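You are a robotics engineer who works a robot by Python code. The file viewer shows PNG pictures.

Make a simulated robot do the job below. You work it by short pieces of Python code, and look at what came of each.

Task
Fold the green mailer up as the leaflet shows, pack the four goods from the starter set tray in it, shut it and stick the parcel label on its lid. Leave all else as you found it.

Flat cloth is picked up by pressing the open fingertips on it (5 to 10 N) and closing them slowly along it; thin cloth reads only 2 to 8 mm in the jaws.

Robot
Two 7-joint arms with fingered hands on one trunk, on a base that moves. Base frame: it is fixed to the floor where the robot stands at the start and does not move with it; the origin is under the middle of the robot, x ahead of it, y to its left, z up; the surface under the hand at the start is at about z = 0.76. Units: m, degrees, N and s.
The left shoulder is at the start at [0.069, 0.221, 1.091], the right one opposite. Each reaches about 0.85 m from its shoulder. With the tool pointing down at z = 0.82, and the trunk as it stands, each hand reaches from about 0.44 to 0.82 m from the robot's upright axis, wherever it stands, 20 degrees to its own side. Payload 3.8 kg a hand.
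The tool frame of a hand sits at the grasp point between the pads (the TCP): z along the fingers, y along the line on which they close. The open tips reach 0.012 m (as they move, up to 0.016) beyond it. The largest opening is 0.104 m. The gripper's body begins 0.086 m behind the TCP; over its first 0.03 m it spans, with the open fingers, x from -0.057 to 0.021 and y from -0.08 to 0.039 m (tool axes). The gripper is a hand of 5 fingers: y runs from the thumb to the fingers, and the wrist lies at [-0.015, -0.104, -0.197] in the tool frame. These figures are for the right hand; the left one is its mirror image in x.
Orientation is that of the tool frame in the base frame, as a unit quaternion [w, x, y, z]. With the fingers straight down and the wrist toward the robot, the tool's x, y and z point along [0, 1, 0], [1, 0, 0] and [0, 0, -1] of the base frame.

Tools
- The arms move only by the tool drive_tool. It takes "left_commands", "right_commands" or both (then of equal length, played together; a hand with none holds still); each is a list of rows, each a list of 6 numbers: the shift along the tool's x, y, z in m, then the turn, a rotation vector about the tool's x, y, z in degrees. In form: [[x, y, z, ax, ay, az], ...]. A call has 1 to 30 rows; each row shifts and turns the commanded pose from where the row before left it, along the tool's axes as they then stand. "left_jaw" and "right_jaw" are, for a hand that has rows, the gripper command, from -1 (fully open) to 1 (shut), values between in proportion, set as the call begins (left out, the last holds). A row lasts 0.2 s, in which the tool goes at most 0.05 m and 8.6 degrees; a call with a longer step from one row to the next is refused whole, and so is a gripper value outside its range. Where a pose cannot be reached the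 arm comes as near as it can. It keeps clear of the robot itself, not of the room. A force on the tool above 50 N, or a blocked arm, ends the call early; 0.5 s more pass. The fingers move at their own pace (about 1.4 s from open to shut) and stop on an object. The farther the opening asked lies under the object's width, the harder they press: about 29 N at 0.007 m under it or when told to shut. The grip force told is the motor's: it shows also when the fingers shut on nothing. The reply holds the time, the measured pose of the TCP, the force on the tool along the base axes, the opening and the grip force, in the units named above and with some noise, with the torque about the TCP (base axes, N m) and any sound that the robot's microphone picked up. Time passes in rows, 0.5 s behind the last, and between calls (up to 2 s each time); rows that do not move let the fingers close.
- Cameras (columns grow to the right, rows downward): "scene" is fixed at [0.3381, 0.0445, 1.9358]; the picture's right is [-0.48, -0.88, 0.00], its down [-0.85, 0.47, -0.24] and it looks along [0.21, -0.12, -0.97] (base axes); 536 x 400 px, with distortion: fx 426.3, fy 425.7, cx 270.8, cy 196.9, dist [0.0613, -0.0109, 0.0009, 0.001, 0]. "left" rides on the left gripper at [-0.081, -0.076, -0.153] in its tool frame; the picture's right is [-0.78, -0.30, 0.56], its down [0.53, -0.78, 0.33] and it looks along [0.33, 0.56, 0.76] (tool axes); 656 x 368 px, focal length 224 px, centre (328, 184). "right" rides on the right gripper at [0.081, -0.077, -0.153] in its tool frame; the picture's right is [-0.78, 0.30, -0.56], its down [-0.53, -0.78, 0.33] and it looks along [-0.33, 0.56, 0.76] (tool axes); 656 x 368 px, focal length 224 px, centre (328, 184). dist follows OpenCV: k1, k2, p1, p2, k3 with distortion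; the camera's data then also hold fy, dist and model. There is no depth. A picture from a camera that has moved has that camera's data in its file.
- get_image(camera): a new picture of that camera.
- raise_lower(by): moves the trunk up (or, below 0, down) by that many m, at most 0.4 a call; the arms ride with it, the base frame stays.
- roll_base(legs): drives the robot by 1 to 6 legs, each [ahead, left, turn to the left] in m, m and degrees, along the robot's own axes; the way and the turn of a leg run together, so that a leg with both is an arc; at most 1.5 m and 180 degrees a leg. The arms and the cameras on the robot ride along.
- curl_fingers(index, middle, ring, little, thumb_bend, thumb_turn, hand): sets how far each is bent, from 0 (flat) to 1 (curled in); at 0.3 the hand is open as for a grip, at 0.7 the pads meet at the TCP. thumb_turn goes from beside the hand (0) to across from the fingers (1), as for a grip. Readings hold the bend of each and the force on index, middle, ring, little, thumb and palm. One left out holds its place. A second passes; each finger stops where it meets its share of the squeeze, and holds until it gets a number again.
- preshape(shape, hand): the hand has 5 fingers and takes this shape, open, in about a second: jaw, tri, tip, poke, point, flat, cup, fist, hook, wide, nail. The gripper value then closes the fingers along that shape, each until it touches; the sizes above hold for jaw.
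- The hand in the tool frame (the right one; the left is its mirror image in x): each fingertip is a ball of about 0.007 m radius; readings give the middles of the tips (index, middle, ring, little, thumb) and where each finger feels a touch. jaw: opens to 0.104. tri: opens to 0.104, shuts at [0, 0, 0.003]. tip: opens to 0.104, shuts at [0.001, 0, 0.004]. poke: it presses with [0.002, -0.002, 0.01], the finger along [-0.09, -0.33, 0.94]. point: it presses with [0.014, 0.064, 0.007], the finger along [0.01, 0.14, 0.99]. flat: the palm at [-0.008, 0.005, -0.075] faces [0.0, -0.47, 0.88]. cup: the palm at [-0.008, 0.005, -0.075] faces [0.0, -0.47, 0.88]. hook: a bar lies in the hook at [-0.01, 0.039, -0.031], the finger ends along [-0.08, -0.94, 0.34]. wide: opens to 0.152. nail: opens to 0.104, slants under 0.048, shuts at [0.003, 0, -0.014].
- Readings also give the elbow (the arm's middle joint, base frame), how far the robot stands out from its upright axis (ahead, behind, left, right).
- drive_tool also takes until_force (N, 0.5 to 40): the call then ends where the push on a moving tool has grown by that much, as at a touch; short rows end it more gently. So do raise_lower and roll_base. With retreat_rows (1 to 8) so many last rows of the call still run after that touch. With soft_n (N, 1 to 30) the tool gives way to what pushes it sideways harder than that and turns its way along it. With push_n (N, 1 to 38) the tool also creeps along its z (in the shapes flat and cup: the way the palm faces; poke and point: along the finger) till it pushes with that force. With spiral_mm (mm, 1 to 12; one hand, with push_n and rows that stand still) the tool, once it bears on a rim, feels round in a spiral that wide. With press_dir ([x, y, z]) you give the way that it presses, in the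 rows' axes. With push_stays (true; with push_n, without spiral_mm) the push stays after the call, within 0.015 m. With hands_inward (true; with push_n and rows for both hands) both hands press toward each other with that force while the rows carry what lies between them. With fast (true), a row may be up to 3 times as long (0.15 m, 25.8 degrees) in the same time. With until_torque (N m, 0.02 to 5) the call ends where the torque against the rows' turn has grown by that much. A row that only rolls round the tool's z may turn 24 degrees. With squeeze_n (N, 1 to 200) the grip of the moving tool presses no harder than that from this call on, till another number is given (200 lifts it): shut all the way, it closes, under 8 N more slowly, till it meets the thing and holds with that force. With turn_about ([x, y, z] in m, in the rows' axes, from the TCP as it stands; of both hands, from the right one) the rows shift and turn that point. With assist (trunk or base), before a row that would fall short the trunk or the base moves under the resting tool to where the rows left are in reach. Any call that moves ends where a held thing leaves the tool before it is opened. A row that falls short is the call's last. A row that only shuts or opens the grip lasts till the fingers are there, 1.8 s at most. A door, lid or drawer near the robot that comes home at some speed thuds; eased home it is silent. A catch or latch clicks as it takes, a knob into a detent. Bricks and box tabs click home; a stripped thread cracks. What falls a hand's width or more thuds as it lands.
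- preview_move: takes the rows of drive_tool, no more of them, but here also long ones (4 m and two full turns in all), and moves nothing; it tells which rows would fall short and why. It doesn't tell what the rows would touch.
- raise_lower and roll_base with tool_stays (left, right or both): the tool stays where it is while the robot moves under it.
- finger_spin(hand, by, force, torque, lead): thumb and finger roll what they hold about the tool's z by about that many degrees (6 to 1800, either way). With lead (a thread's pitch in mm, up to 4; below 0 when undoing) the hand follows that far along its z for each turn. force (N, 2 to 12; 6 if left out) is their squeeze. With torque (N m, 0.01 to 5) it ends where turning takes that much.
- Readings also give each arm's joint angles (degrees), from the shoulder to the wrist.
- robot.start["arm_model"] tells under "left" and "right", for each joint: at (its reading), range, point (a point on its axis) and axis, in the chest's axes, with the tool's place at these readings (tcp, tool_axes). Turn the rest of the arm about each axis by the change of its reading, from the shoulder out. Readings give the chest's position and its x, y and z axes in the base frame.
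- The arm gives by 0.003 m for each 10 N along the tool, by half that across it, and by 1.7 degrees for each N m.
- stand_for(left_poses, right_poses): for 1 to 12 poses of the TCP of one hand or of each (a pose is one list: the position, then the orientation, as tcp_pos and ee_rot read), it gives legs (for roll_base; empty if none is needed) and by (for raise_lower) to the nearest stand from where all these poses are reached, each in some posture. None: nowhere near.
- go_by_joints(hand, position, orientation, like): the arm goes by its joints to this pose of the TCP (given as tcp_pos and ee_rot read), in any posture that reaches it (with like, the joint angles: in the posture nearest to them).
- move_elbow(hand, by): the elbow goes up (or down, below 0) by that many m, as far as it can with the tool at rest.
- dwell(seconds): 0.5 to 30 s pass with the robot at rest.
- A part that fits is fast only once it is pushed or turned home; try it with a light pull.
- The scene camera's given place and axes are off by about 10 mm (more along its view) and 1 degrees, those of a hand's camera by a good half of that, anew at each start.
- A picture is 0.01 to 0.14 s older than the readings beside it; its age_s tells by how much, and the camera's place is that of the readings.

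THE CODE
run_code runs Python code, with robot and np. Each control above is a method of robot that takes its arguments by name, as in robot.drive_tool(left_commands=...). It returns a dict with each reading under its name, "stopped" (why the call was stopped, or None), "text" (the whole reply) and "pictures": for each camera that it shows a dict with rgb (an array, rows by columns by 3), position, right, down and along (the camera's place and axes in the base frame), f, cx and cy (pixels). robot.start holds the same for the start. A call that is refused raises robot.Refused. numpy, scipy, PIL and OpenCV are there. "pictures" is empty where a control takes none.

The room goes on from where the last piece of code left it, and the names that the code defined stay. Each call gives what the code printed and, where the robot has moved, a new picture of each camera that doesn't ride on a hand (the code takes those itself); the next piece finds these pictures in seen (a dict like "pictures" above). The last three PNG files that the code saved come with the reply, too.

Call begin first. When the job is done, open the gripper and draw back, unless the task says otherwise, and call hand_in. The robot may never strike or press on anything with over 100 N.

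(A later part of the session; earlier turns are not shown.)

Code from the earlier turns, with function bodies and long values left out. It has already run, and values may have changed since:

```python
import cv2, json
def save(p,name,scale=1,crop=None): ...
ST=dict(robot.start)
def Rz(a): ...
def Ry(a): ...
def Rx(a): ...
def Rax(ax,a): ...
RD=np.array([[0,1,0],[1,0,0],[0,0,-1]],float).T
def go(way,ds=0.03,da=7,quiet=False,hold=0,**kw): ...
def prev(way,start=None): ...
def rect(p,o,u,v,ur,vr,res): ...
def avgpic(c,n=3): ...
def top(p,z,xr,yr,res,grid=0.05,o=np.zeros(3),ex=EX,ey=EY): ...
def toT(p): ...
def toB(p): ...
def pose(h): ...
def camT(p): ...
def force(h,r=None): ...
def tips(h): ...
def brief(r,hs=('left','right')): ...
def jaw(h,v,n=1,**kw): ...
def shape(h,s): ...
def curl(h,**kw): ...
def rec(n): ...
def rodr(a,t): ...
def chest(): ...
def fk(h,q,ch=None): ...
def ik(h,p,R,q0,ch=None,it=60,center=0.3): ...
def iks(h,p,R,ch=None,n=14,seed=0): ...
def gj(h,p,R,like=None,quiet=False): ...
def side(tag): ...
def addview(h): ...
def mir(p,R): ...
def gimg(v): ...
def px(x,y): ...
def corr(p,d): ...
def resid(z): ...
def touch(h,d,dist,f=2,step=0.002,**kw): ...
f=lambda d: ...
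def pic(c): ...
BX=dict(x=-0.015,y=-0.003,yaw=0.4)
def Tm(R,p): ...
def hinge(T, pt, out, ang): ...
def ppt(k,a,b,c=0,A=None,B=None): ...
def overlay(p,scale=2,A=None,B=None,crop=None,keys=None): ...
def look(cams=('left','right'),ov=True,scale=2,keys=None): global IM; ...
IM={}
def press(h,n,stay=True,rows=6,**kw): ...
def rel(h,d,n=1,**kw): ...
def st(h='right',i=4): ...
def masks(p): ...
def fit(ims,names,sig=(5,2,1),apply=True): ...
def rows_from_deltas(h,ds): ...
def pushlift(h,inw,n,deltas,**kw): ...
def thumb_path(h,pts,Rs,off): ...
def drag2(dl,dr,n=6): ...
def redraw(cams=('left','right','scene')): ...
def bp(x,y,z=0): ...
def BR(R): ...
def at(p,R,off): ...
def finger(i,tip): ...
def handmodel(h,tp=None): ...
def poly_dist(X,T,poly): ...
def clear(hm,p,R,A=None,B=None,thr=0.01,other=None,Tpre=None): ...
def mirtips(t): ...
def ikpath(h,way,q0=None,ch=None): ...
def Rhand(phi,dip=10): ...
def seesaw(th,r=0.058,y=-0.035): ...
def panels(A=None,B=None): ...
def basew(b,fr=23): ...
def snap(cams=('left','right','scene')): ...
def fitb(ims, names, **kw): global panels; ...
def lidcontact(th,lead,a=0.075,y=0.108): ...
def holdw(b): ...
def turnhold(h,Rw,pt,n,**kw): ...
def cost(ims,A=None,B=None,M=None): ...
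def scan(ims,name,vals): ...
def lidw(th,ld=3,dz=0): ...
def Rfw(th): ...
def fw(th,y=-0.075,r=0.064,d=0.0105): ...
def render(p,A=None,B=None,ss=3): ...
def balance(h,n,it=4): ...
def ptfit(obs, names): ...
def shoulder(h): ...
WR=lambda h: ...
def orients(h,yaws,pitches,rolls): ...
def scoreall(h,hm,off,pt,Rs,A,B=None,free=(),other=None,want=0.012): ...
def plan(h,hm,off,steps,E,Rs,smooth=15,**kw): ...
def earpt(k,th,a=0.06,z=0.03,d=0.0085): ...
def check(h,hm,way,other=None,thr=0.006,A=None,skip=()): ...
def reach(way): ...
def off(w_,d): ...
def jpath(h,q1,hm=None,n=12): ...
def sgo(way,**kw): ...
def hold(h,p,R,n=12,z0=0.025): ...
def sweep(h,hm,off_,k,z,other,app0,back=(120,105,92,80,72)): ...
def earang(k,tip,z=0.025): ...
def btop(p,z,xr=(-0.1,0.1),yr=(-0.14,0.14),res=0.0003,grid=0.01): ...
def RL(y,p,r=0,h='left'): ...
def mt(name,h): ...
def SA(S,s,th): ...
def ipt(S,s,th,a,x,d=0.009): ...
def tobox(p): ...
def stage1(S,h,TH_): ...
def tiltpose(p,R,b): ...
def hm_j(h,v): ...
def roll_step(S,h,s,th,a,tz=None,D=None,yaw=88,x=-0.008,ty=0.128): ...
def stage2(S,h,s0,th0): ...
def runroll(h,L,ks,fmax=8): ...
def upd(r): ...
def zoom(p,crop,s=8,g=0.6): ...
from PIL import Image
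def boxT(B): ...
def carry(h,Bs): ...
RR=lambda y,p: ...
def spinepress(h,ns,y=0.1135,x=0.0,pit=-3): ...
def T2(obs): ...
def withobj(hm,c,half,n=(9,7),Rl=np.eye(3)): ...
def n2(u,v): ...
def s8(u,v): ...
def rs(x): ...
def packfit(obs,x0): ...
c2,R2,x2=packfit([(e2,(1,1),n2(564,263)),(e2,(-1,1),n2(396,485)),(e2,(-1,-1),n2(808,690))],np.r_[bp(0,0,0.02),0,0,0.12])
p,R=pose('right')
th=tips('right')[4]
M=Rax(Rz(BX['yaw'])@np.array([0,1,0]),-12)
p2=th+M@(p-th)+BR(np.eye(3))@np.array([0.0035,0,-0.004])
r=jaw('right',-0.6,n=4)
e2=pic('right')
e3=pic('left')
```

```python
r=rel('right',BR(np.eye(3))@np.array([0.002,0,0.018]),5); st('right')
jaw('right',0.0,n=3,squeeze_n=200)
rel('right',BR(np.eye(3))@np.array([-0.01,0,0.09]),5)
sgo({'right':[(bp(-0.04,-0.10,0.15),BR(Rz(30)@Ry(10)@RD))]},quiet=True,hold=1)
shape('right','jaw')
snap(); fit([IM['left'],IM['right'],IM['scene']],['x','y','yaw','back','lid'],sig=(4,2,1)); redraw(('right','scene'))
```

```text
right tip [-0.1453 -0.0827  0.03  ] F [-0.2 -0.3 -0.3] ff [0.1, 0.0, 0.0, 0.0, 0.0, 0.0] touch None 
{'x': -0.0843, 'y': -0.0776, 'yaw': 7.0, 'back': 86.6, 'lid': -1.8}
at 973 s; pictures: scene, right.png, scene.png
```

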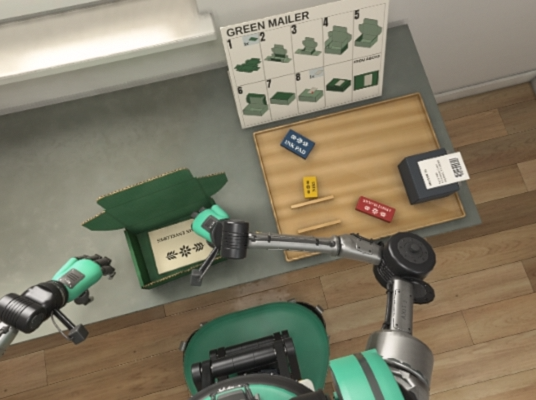

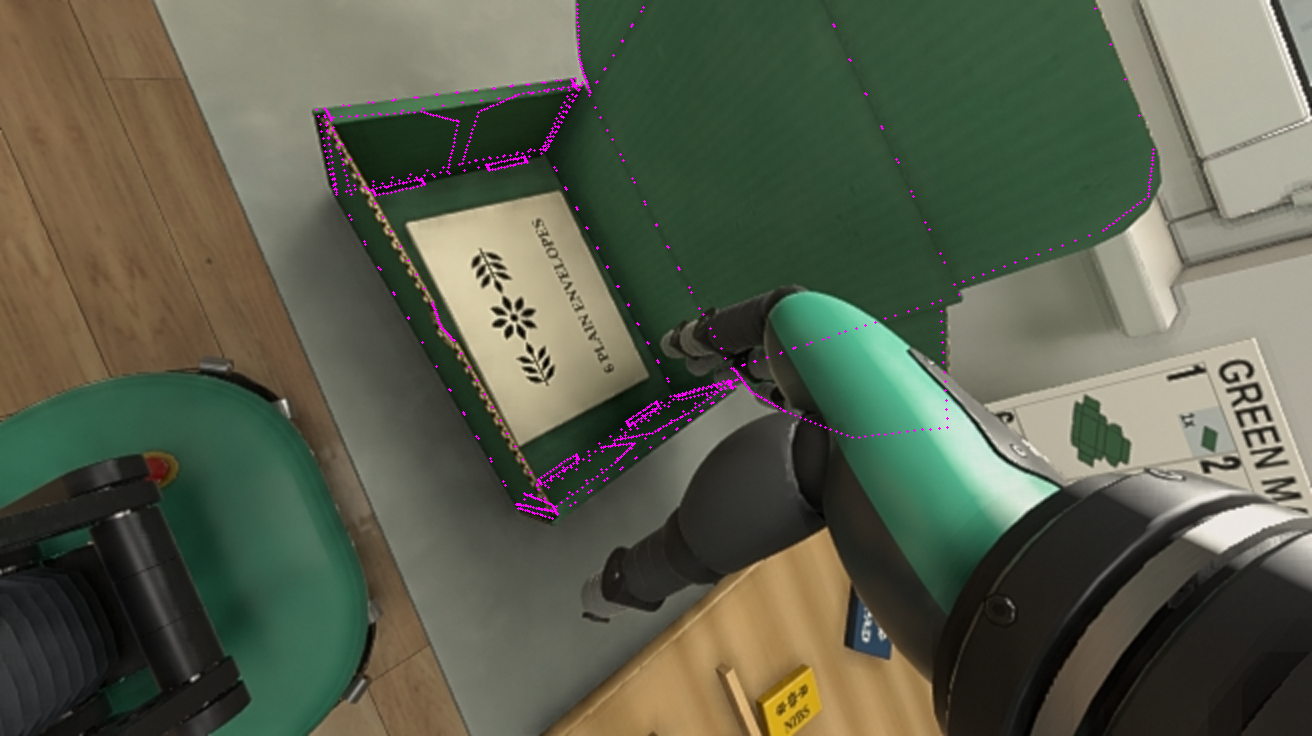

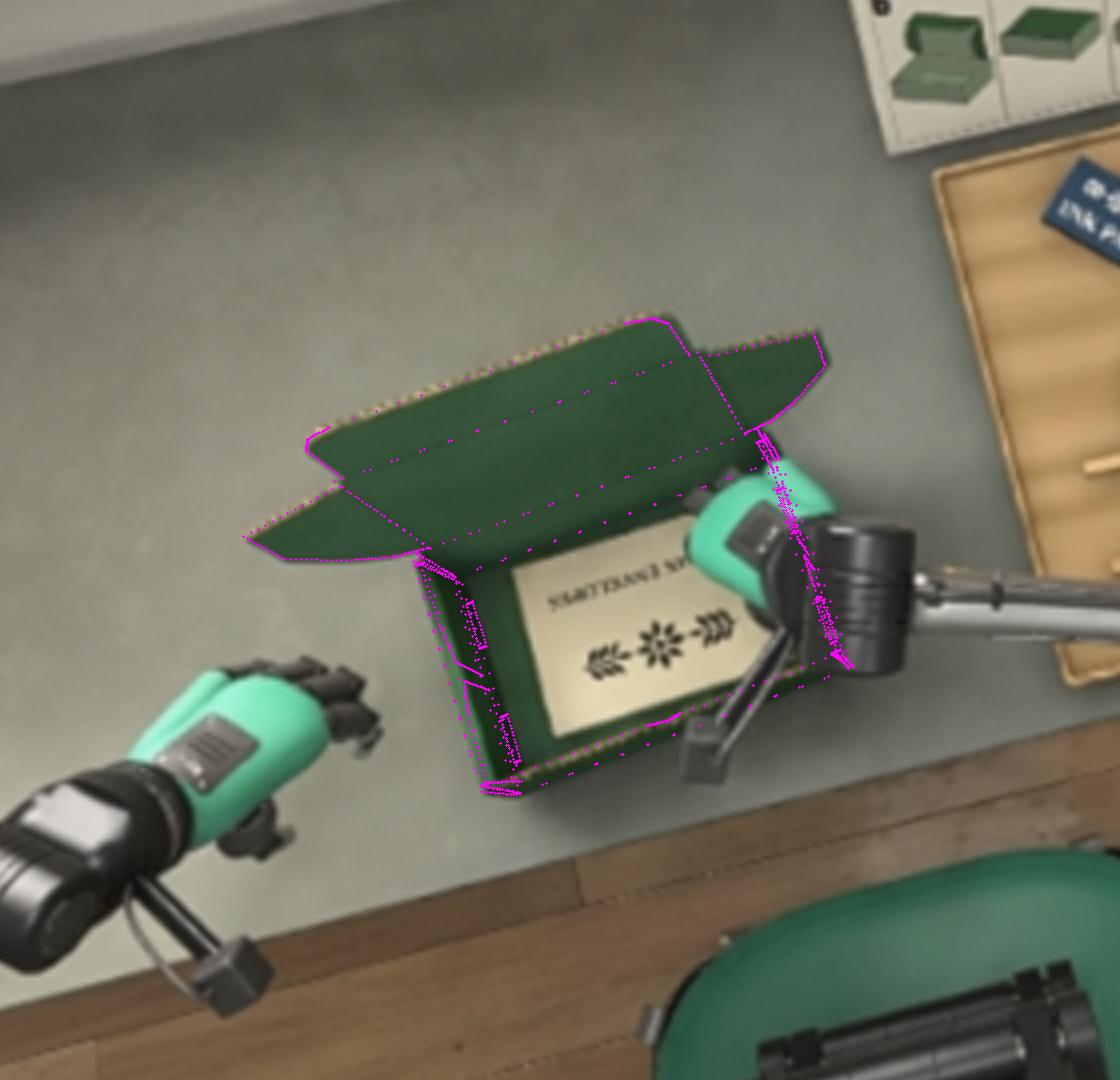

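```python
def jv(wd): return float(np.clip(1-2*wd/0.104,-1,1))
def hover(c,yaw,wd,z=0.05,via=None,shift=0.004):
    R=Rz(yaw)@RD; p=np.array([c[0],c[1],z])+R[:,0]*shift
    jaw('right',jv(wd+0.018),n=1); hm=handmodel('right')
    w=(via or [])+[(p+[0,0,0.07],R),(p,R)]
    print(check('right',hm,w,(handmodel('left'),*pose('left')))); assert reach({'right':w+[(p+[0,0,-0.035],R)]})
    go({'right':w[:-1]},ds=0.03,quiet=True); go({'right':w[-1:]},ds=0.02,hold=2)
    return p,R
def showtop(im,c,yaw,z,half,name='b.png'):
    Rr_=Rz(yaw); res=0.0002; o=np.array([c[0],c[1],z])
    a=rect(im,o,-Rr_[:,1],Rr_[:,0],(-0.075,0.075),(-0.06,0.06),res).copy()
    cv2.rectangle(a,(int((0.075-half[1])/res),int((0.06-half[0])/res)),(int((0.075+half[1])/res),int((0.06+half[0])/res)),(255,0,0),1)
    Image.fromarray(a).save(name)
cI=np.array([0.1205,-0.4515]); yI=-47
pI,RI=hover(cI,yI,0.054,via=[(np.array([-0.08,-0.33,0.16]),Rz(0)@RD)])
e1=avgpic('right',3); save(e1,'a.png',2); showtop(e1,cI,yI,0.018,(0.027,0.042))
```

```text
True
right p [ 0.1241 -0.4474  0.0505] F [ 0.4 -0.4  0.4] w 0.0743 g 0.1 ff [0.1, 0.0, 0.0, 0.0, 0.0, 0.0] j [58, 26, -61, 58, 20, -73, 81]
at 979 s; pictures: scene, a.png, b.png
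```

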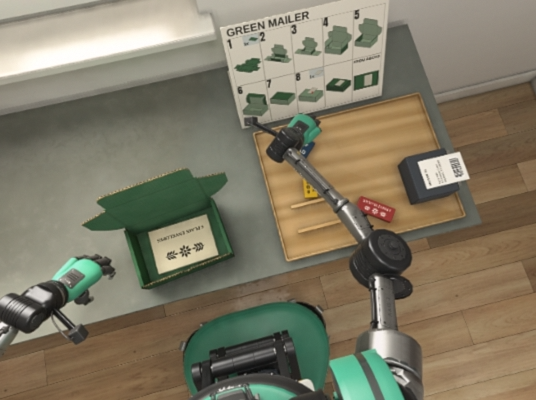

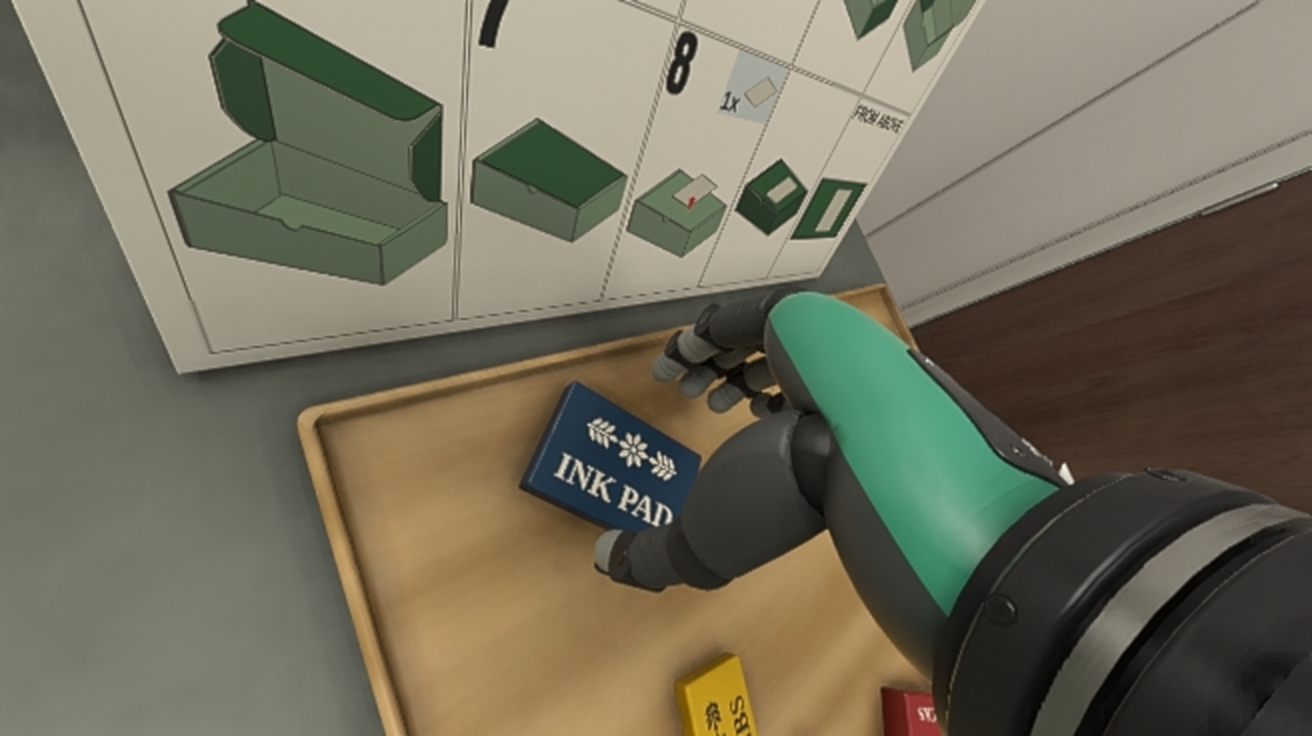

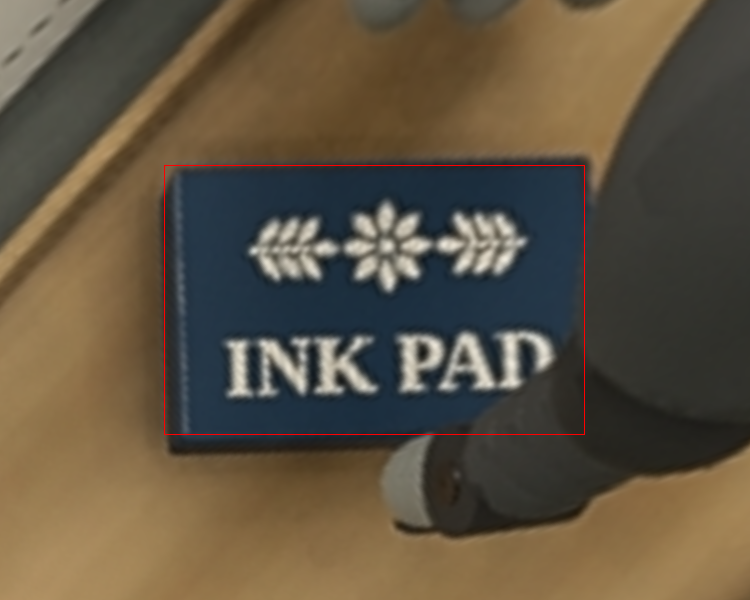

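```python
def pick(p,R,sq=12):
    go({'right':[([p[0],p[1],0.027],R)]},ds=0.008,quiet=True,hold=1)
    r=touch('right',[0,0,-1],0.016,2,0.001); print(tips('right')[[0,1,4]].round(4),r['stopped'] is not None)
    r=upd(robot.drive_tool(right_commands=[[0]*6]*7,right_jaw=1.0,squeeze_n=sq,push_n=2)); brief(r,['right'])
    r=rel('right',[0,0,0.02],6); brief(r,['right']); print(ST['right_fingertips'],ST['right_touch'])
    r=upd(robot.dwell(seconds=1.0)); print(ST['right_width'],ST['right_touch'])
    save(pic('right'),'a.png',2)
RI=Rz(-45.6)@RD; pI=np.r_[cI,0.05]+RI[:,0]*0.003
pick(pI,RI)
```

```text
[[ 0.1571 -0.478   0.0128]
 [ 0.1443 -0.4894  0.0138]
 [ 0.0925 -0.4203  0.0142]] True
right p [ 0.1224 -0.4509  0.0179] F [-0.6 -0.5  3.8] w 0.0493 g 12.2 ff [9.1, 3.3, 2.0, 0.0, 11.6, 0.1] j [56, 24, -61, 53, 19, -68, 81]
right p [ 0.1225 -0.4507  0.0362] F [-0.1  0.1 -0.9] w 0.0492 g 11.9 ff [6.3, 3.2, 2.1, 0.1, 11.7, 0.0] j [57, 26, -60, 56, 19, -71, 80]
[[0.0068, 0.0321, 0.0037], [-0.012, 0.0319, 0.0043], [-0.0274, 0.0316, -0.0001], [-0.0413, 0.0283, -0.0118], [-0.0007, -0.0341, 0.0025]] [[0.0055, 0.0271, 0.0041], [-0.0112, 0.0277, 0.004], [-0.0273, 0.0263, -0.0003], None, [-0.0001, -0.0288, 0.0034]]
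0.0492 [[0.0061, 0.0274, 0.0043], [-0.0115, 0.0265, 0.0044], [-0.0271, 0.0257, -0.0001], None, [0.0, -0.029, 0.0027]]
at 988 s; pictures: scene, a.png
```

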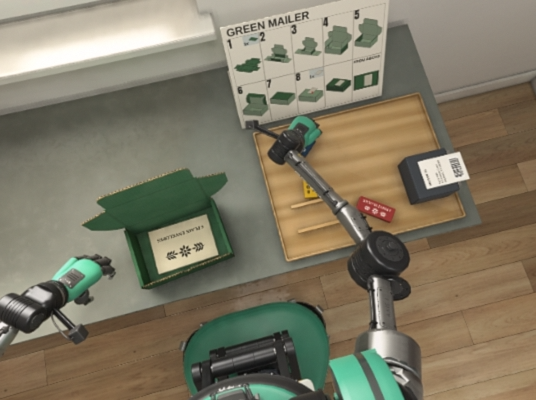

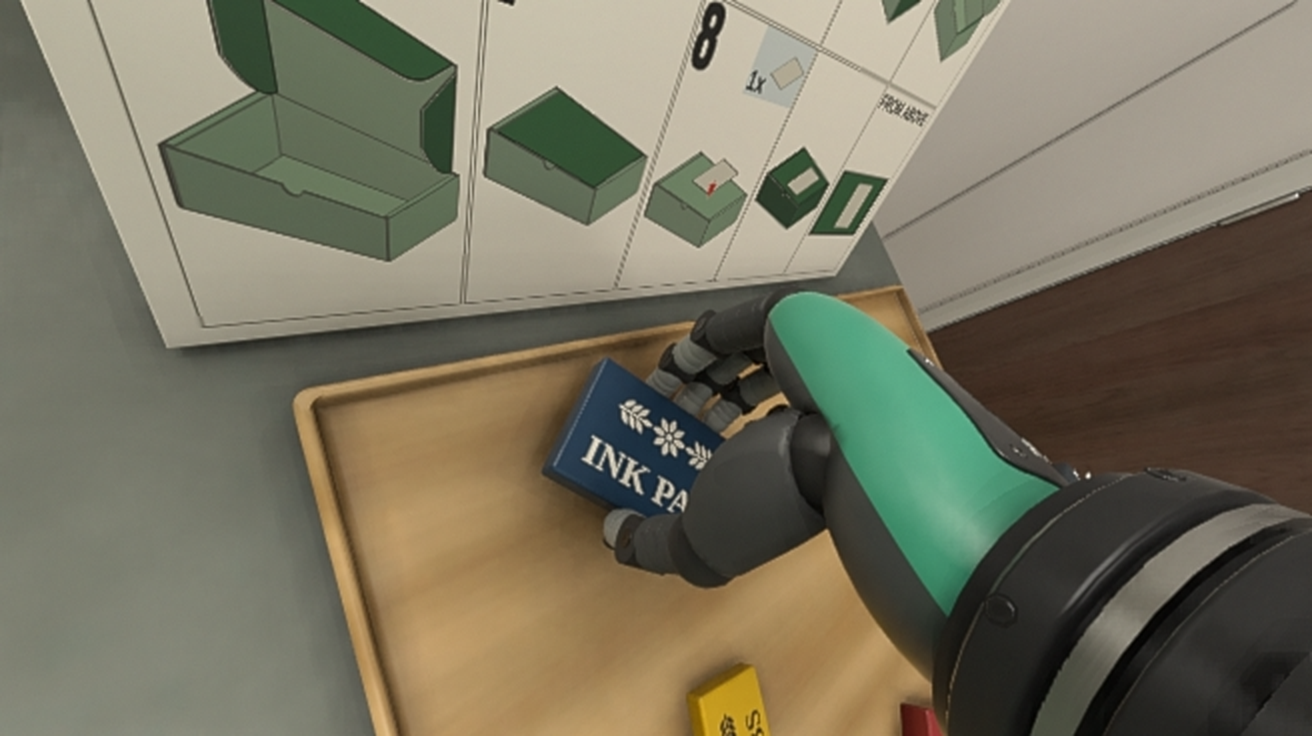

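```python
def place(half,cx,cy,yaw,via,ztop,open_w,ox=-0.005):
    hm=withobj(handmodel('right'),np.array([ox,0,0.012-half[2]]),half,n=(5,4))
    R=BR(Rz(yaw)@RD); p=bp(cx,cy,0)-R[:,0]*ox
    w=via+[(p+BR(np.eye(3))@[-0.015,-0.02,0.11],R),(p+[0,0,0.10],R),(p+[0,0,ztop+0.028],R)]
    oth=(handmodel('left'),*pose('left'))
    print(check('right',hm,w,oth)); assert reach({'right':w})
    r=go({'right':w[:-1]},ds=0.018,da=5,quiet=True,hold=1); assert not r['stopped']
    print(ST['right_touch'])
    r=go({'right':w[-1:]},ds=0.01,quiet=True,hold=1); assert not r['stopped']
    r=touch('right',[0,0,-1],0.026,2,0.001); print(tobox(pose('right')[0]),r['stopped'] is not None,ST['right_touch'])
    assert r['stopped']
    jaw('right',jv(open_w),n=3,squeeze_n=200); print(ST['right_finger forces'])
    rel('right',[0,0,0.03],4); rel('right',BR(np.eye(3))@[-0.01,0,0.07],4)
via=[(np.array([0.07,-0.45,0.06]),RI),(np.array([-0.03,-0.43,0.065]),Rz(25)@RD),(np.array([-0.07,-0.36,0.075]),Rz(80)@RD),(bp(-0.025,-0.2,0.115),BR(Rz(88)@RD))]
place((0.042,0.027,0.006),0.003,0.046,89,via,0.009,0.063)
snap(); redraw(('left','scene'))
```

```text
seg 0 {('obst', 1): 3}
False
[[0.0062, 0.027, 0.004], [-0.0112, 0.0259, 0.0032], [-0.0268, 0.0266, 0.001], None, [0.0003, -0.0294, 0.0034]]
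[-0.0018  0.0463  0.0227] True [[0.0061, 0.0267, 0.0048], [-0.011, 0.0269, 0.0054], [-0.0276, 0.0259, 0.0016], None, [-0.0001, -0.0308, 0.0025]]
[0.0, 0.1, 0.0, 0.0, 0.3, 0.1]
at 1009 s; pictures: scene, left.png, scene.png
```

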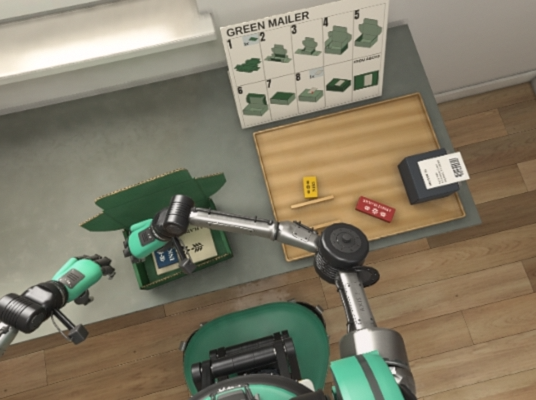

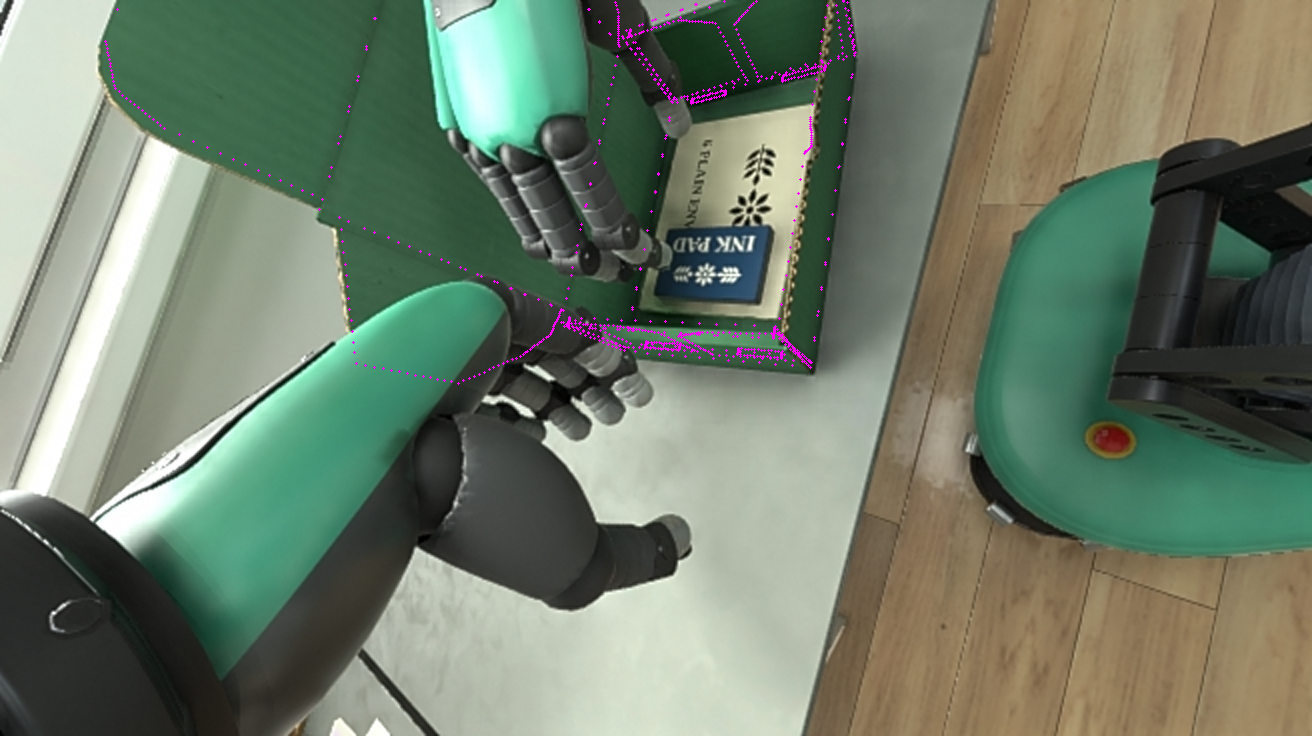

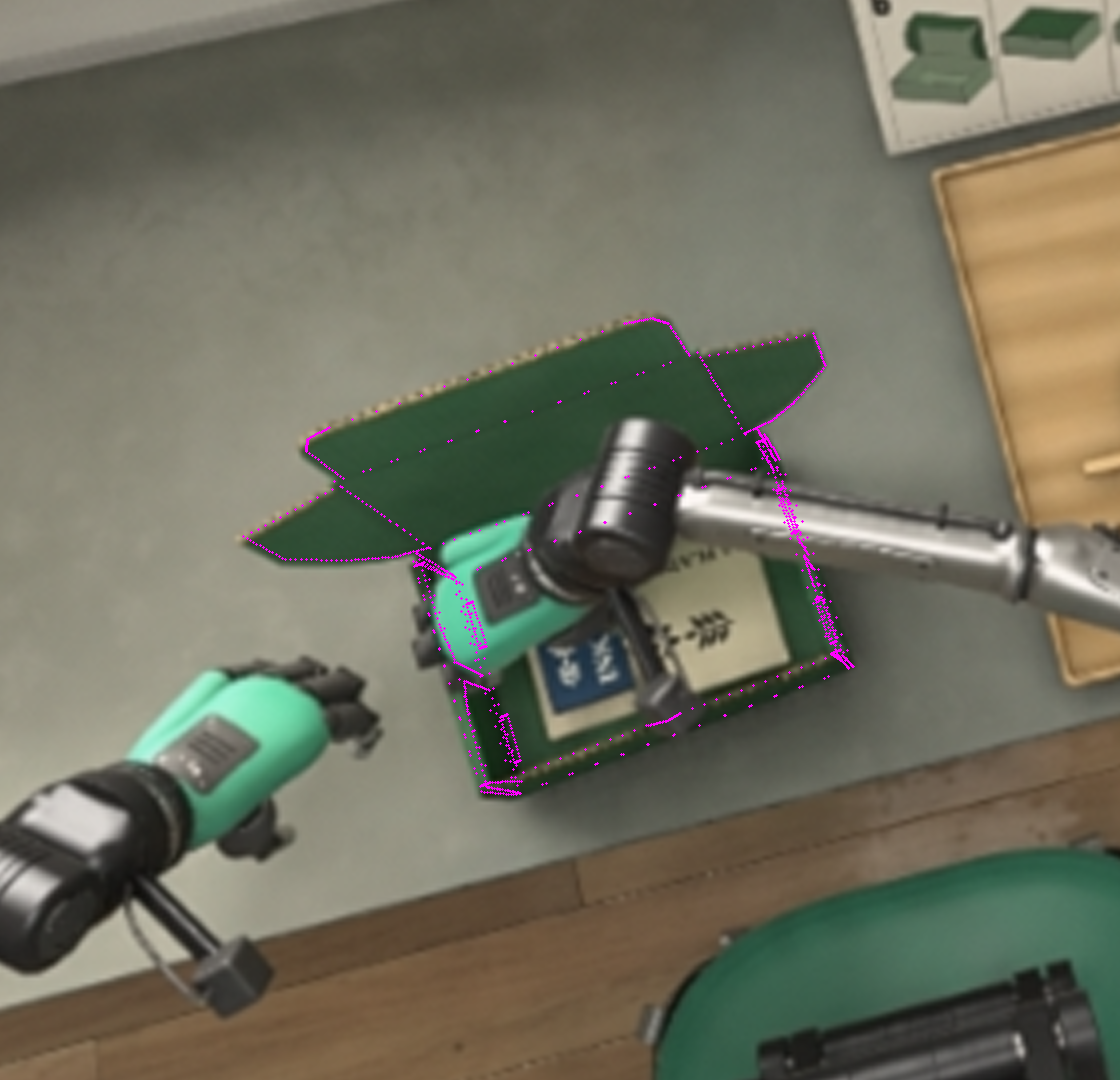

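```python
fit([IM['left'],IM['right'],IM['scene']],['x','y','yaw','back','lid'],sig=(3,1))
cN=np.array([-0.0125,-0.453]); yN=80
pN,RN=hover(cN,yN,0.033,via=[(bp(-0.03,-0.2,0.13),BR(Rz(80)@RD))],shift=0.006)
e1=avgpic('right',3); save(e1,'a.png',2); showtop(e1,cN,yN,0.018,(0.0165,0.028))
```

```text
{'x': -0.0854, 'y': -0.073, 'yaw': 6.9, 'back': 87.6, 'lid': -3.4}
True
right p [-0.017  -0.4549  0.0502] F [ 0.   0.3 -0.5] w 0.0508 g 0.0 ff [0.0, 0.1, 0.1, 0.1, 0.0, 0.0] j [53, 54, -64, 71, 108, -63, -79]
at 1015 s; pictures: scene, a.png, b.png
```

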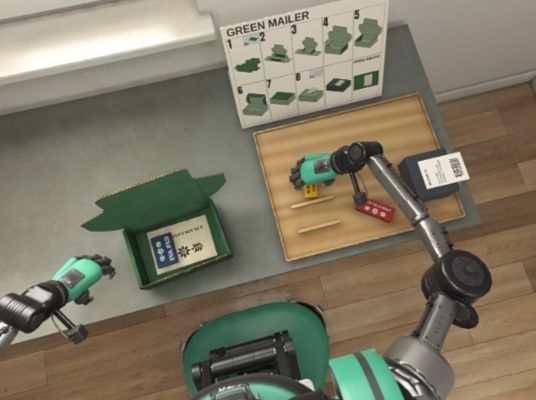

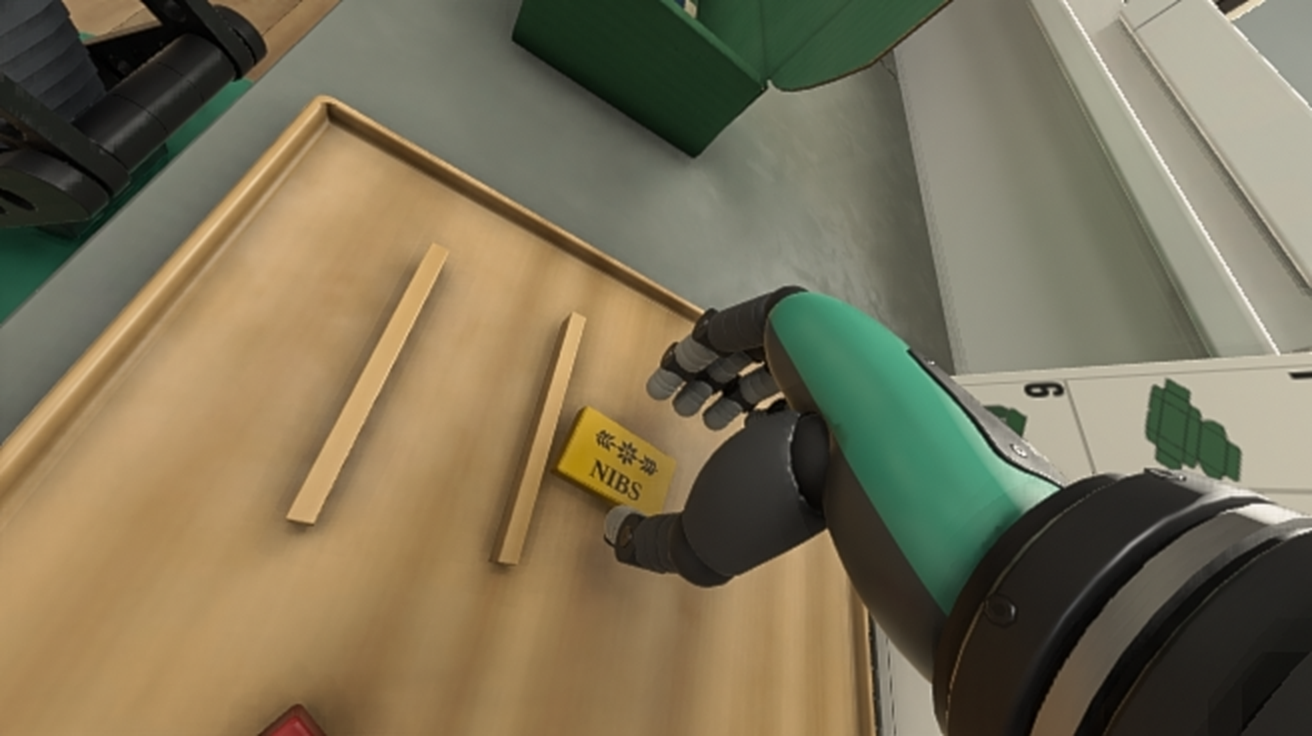

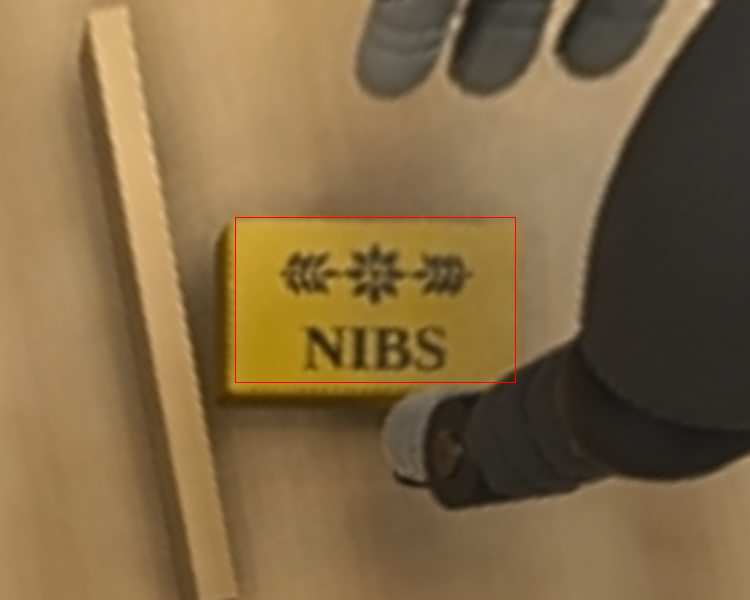

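```python
pick(pN+RN[:,1]*(-0.0008),RN,sq=11)
```

```text
[[-0.0164 -0.4192  0.0135]
 [-0.0001 -0.4209  0.0134]
 [-0.0226 -0.4858  0.0142]] True
right p [-0.0167 -0.4516  0.0176] F [ 0.1 -0.6  1.6] w 0.0305 g 10.7 ff [5.7, 3.7, 1.5, 0.0, 11.5, 0.0] j [51, 50, -63, 66, 108, -62, -83]
right p [-0.018  -0.4534  0.037 ] F [-0.3 -0.8 -0.1] w 0.0299 g 10.9 ff [5.3, 3.3, 1.6, 0.0, 10.4, 0.0] j [51, 52, -63, 69, 108, -63, -81]
[[0.0057, 0.0214, 0.0041], [-0.0101, 0.02, 0.0039], [-0.0268, 0.0179, 0.0002], [-0.0418, 0.0175, -0.012], [0.0, -0.0264, 0.0027]] [[0.0062, 0.0157, 0.0045], [-0.011, 0.015, 0.0033], [-0.0273, 0.0126, 0.0005], None, [-0.0007, -0.0209, 0.0026]]
0.0297 [[0.0061, 0.0158, 0.0042], [-0.0114, 0.0149, 0.0038], [-0.0265, 0.0129, 0.002], None, [-0.001, -0.0212, 0.0032]]
at 1024 s; pictures: scene, a.png
```

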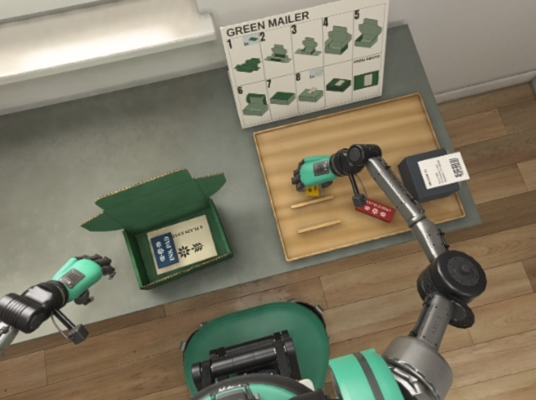

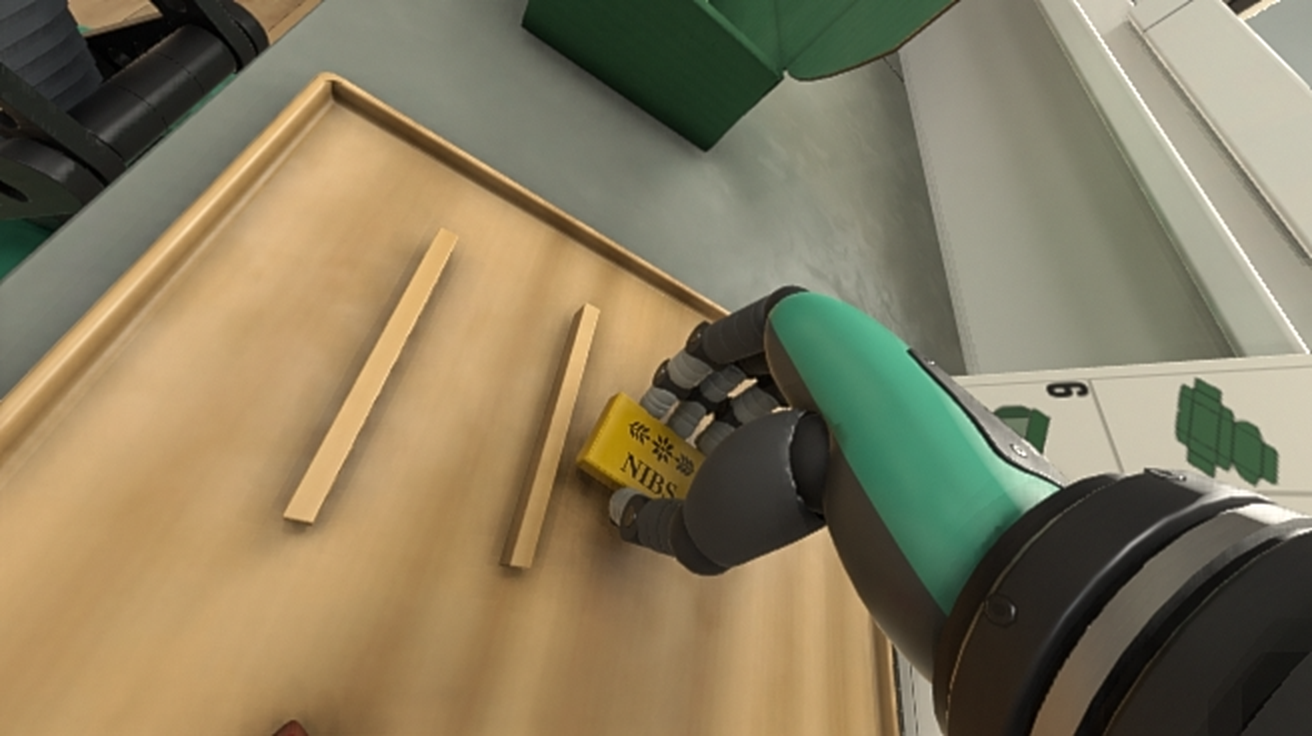

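```python
via=[(np.array([-0.025,-0.45,0.06]),RN),(np.array([-0.07,-0.36,0.075]),Rz(85)@RD),(bp(-0.025,-0.2,0.115),BR(Rz(86)@RD))]
place((0.028,0.0165,0.006),0.003,0.044,86,via,0.021,0.043,ox=-0.006)
snap(('left',)); save(IM['left'],'a.png',4,(270,0,470,200))
cB=np.array([-0.1155,-0.6075]); yB=-35.5
pB,RB=hover(cB,yB,0.038,via=[(bp(-0.03,-0.2,0.13),BR(Rz(60)@RD)),(np.array([-0.11,-0.45,0.14]),Rz(0)@RD)],shift=0.005)
e1=avgpic('right',3); showtop(e1,cB,yB,0.022,(0.019,0.049))
print(tobox(pose('right')[0]))
```

```text
seg 0 {('obst', 1): 7}
False
[[0.0064, 0.0158, 0.0042], [-0.0103, 0.0163, 0.0039], [-0.0277, 0.0121, 0.0013], None, [0.0003, -0.0206, 0.0032]]
[-0.0042  0.045   0.0355] True [[0.0058, 0.016, 0.0051], [-0.0108, 0.0154, 0.0041], [-0.0269, 0.0127, 0.0008], None, [-0.0003, -0.0213, 0.0045]]
[0.0, 0.0, 0.0, 0.0, 0.1, 0.1]
True
right p [-0.112  -0.6016  0.0493] F [ 0.7 -0.7 -0.4] w 0.0547 g 0.1 ff [0.1, 0.0, 0.0, 0.1, 0.0, 0.0] j [33, 85, -64, 114, 26, -54, 93]
[-0.0902 -0.5215  0.0493]
at 1048 s; pictures: scene, a.png, b.png
```

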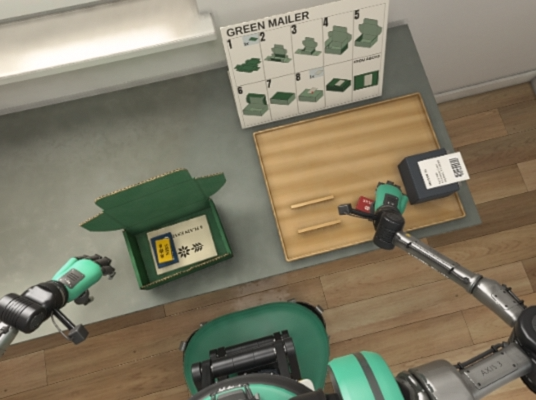

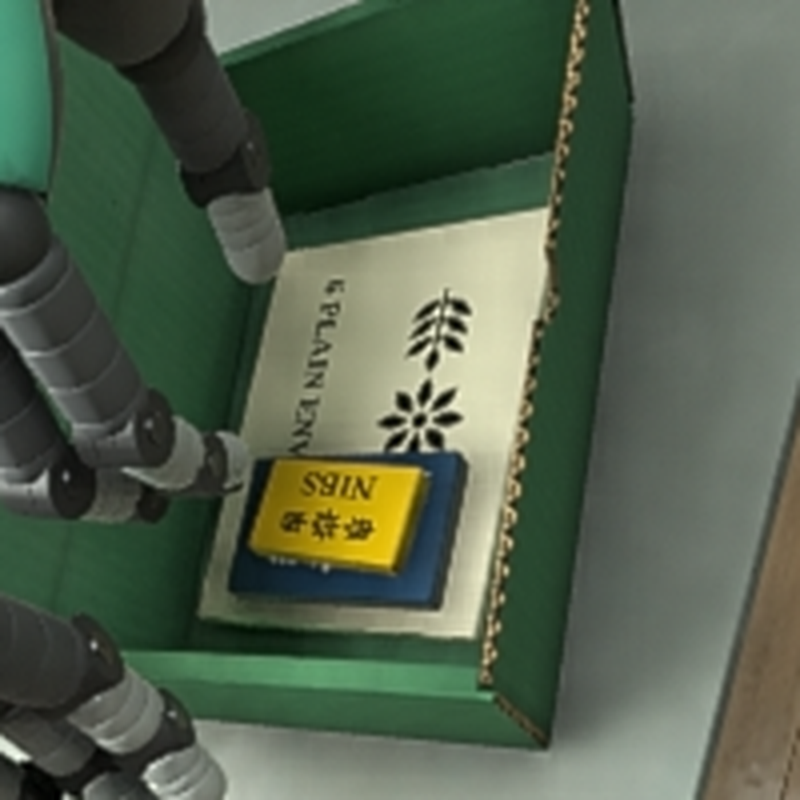

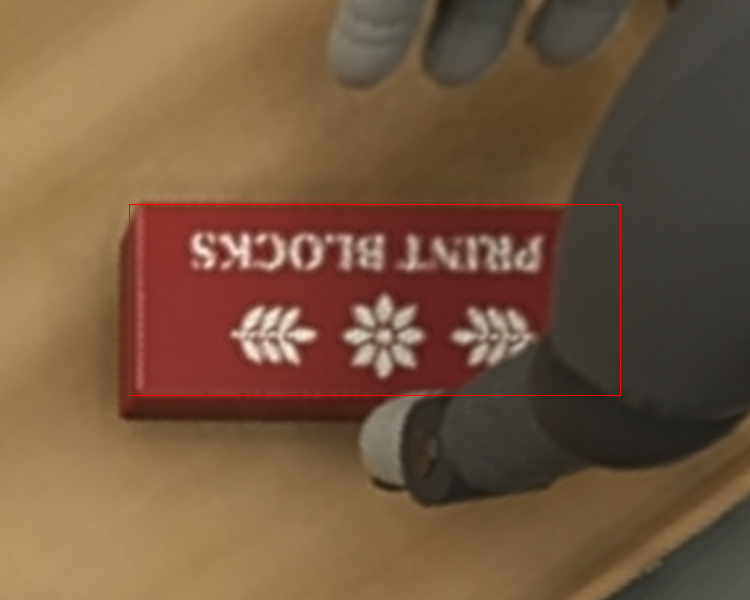

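```python
pick(pB-RB[:,0]*0.003,RB,sq=13)
```

```text
[[-0.0829 -0.6233  0.0138]
 [-0.0927 -0.6377  0.0129]
 [-0.1447 -0.5873  0.0138]] True
right p [-0.1149 -0.6076  0.0174] F [ 0.6 -0.7  1.4] w 0.0345 g 13.1 ff [7.0, 3.6, 2.0, 0.0, 14.2, 0.1] j [30, 83, -66, 110, 21, -51, 97]
right p [-0.1147 -0.6088  0.0381] F [ 0.5  0.6 -0.4] w 0.0323 g 12.7 ff [6.8, 4.1, 1.7, 0.0, 12.6, 0.0] j [31, 85, -65, 113, 24, -52, 95]
[[0.0058, 0.0231, 0.0037], [-0.0114, 0.0225, 0.0036], [-0.0279, 0.0224, 0.0009], [-0.0436, 0.0193, -0.012], [-0.0002, -0.0277, 0.0034]] [[0.006, 0.0186, 0.004], [-0.0112, 0.0182, 0.0047], [-0.027, 0.0166, 0.0018], None, [-0.0005, -0.0213, 0.0034]]
0.0323 [[0.0056, 0.018, 0.0039], [-0.0109, 0.0176, 0.0043], [-0.0278, 0.0175, -0.0005], None, [0.0, -0.0219, 0.0025]]
at 1057 s; pictures: scene, a.png
```

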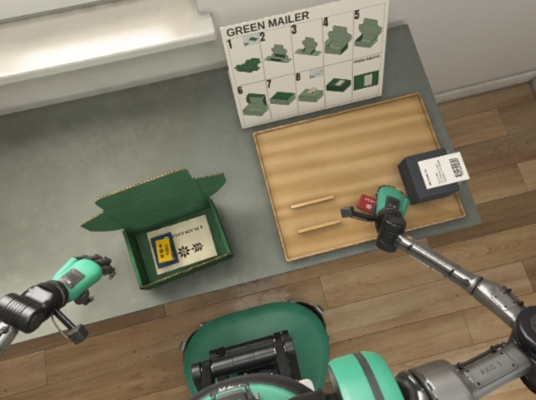

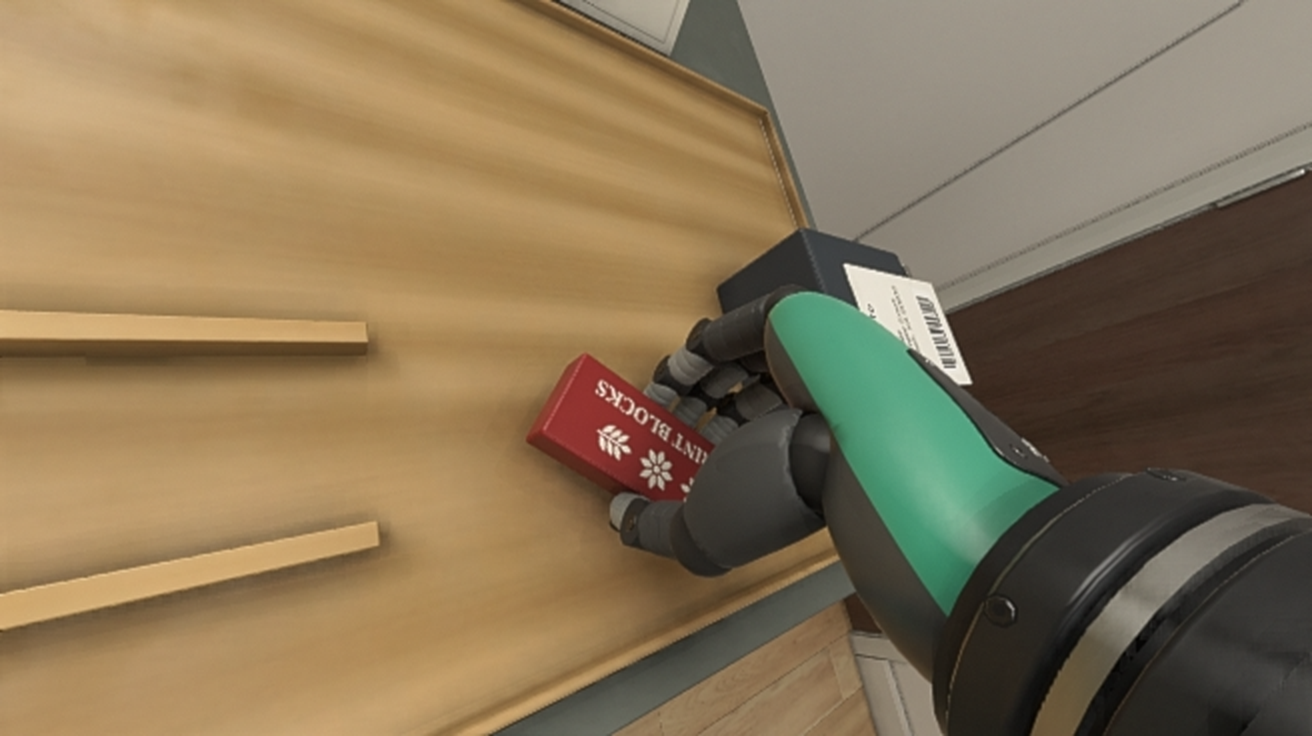

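```python
via=[(np.array([-0.11,-0.59,0.065]),RB),(np.array([-0.08,-0.47,0.07]),Rz(25)@RD),(np.array([-0.07,-0.36,0.08]),Rz(80)@RD),(bp(-0.025,-0.2,0.115),BR(Rz(88)@RD))]
place((0.049,0.019,0.008),0.005,-0.054,89,via,0.011,0.047,ox=-0.003)
snap(); fit([IM['left'],IM['right'],IM['scene']],['x','y','yaw','back','lid'],sig=(3,1)); redraw()
```

```text
seg 0 {('obst', 1): 7}
 seg 6 {('iR', 'thumb'): 0, ('iR', 'thumbtip'): 1, ('pR', 'thumb'): 0, ('pR', 'thumbtip'): 2, ('eFR', 'thumb'): 5, ('eFR', 'thumbtip'): 5, ('eBR', 'thumb'): 6, ('eBR', 'thumbtip'): 6, ('sR', 'thumb'): 6}
False
[[0.005, 0.0185, 0.0049], [-0.0108, 0.0168, 0.0037], [-0.0274, 0.0168, -0.0005], None, [0.0001, -0.0218, 0.0029]]
[ 0.0026 -0.0547  0.0231] True [[0.0067, 0.0174, 0.0054], [-0.0096, 0.0171, 0.0039], [-0.0264, 0.016, 0.0005], None, [0.0002, -0.0232, 0.0035]]
[0.5, 0.1, 0.0, 0.0, 0.1, 0.1]
{'x': -0.0871, 'y': -0.0741, 'yaw': 7.5, 'back': 86.8, 'lid': -2.9}
at 1077 s; pictures: scene, left.png, right.png, scene.png
```

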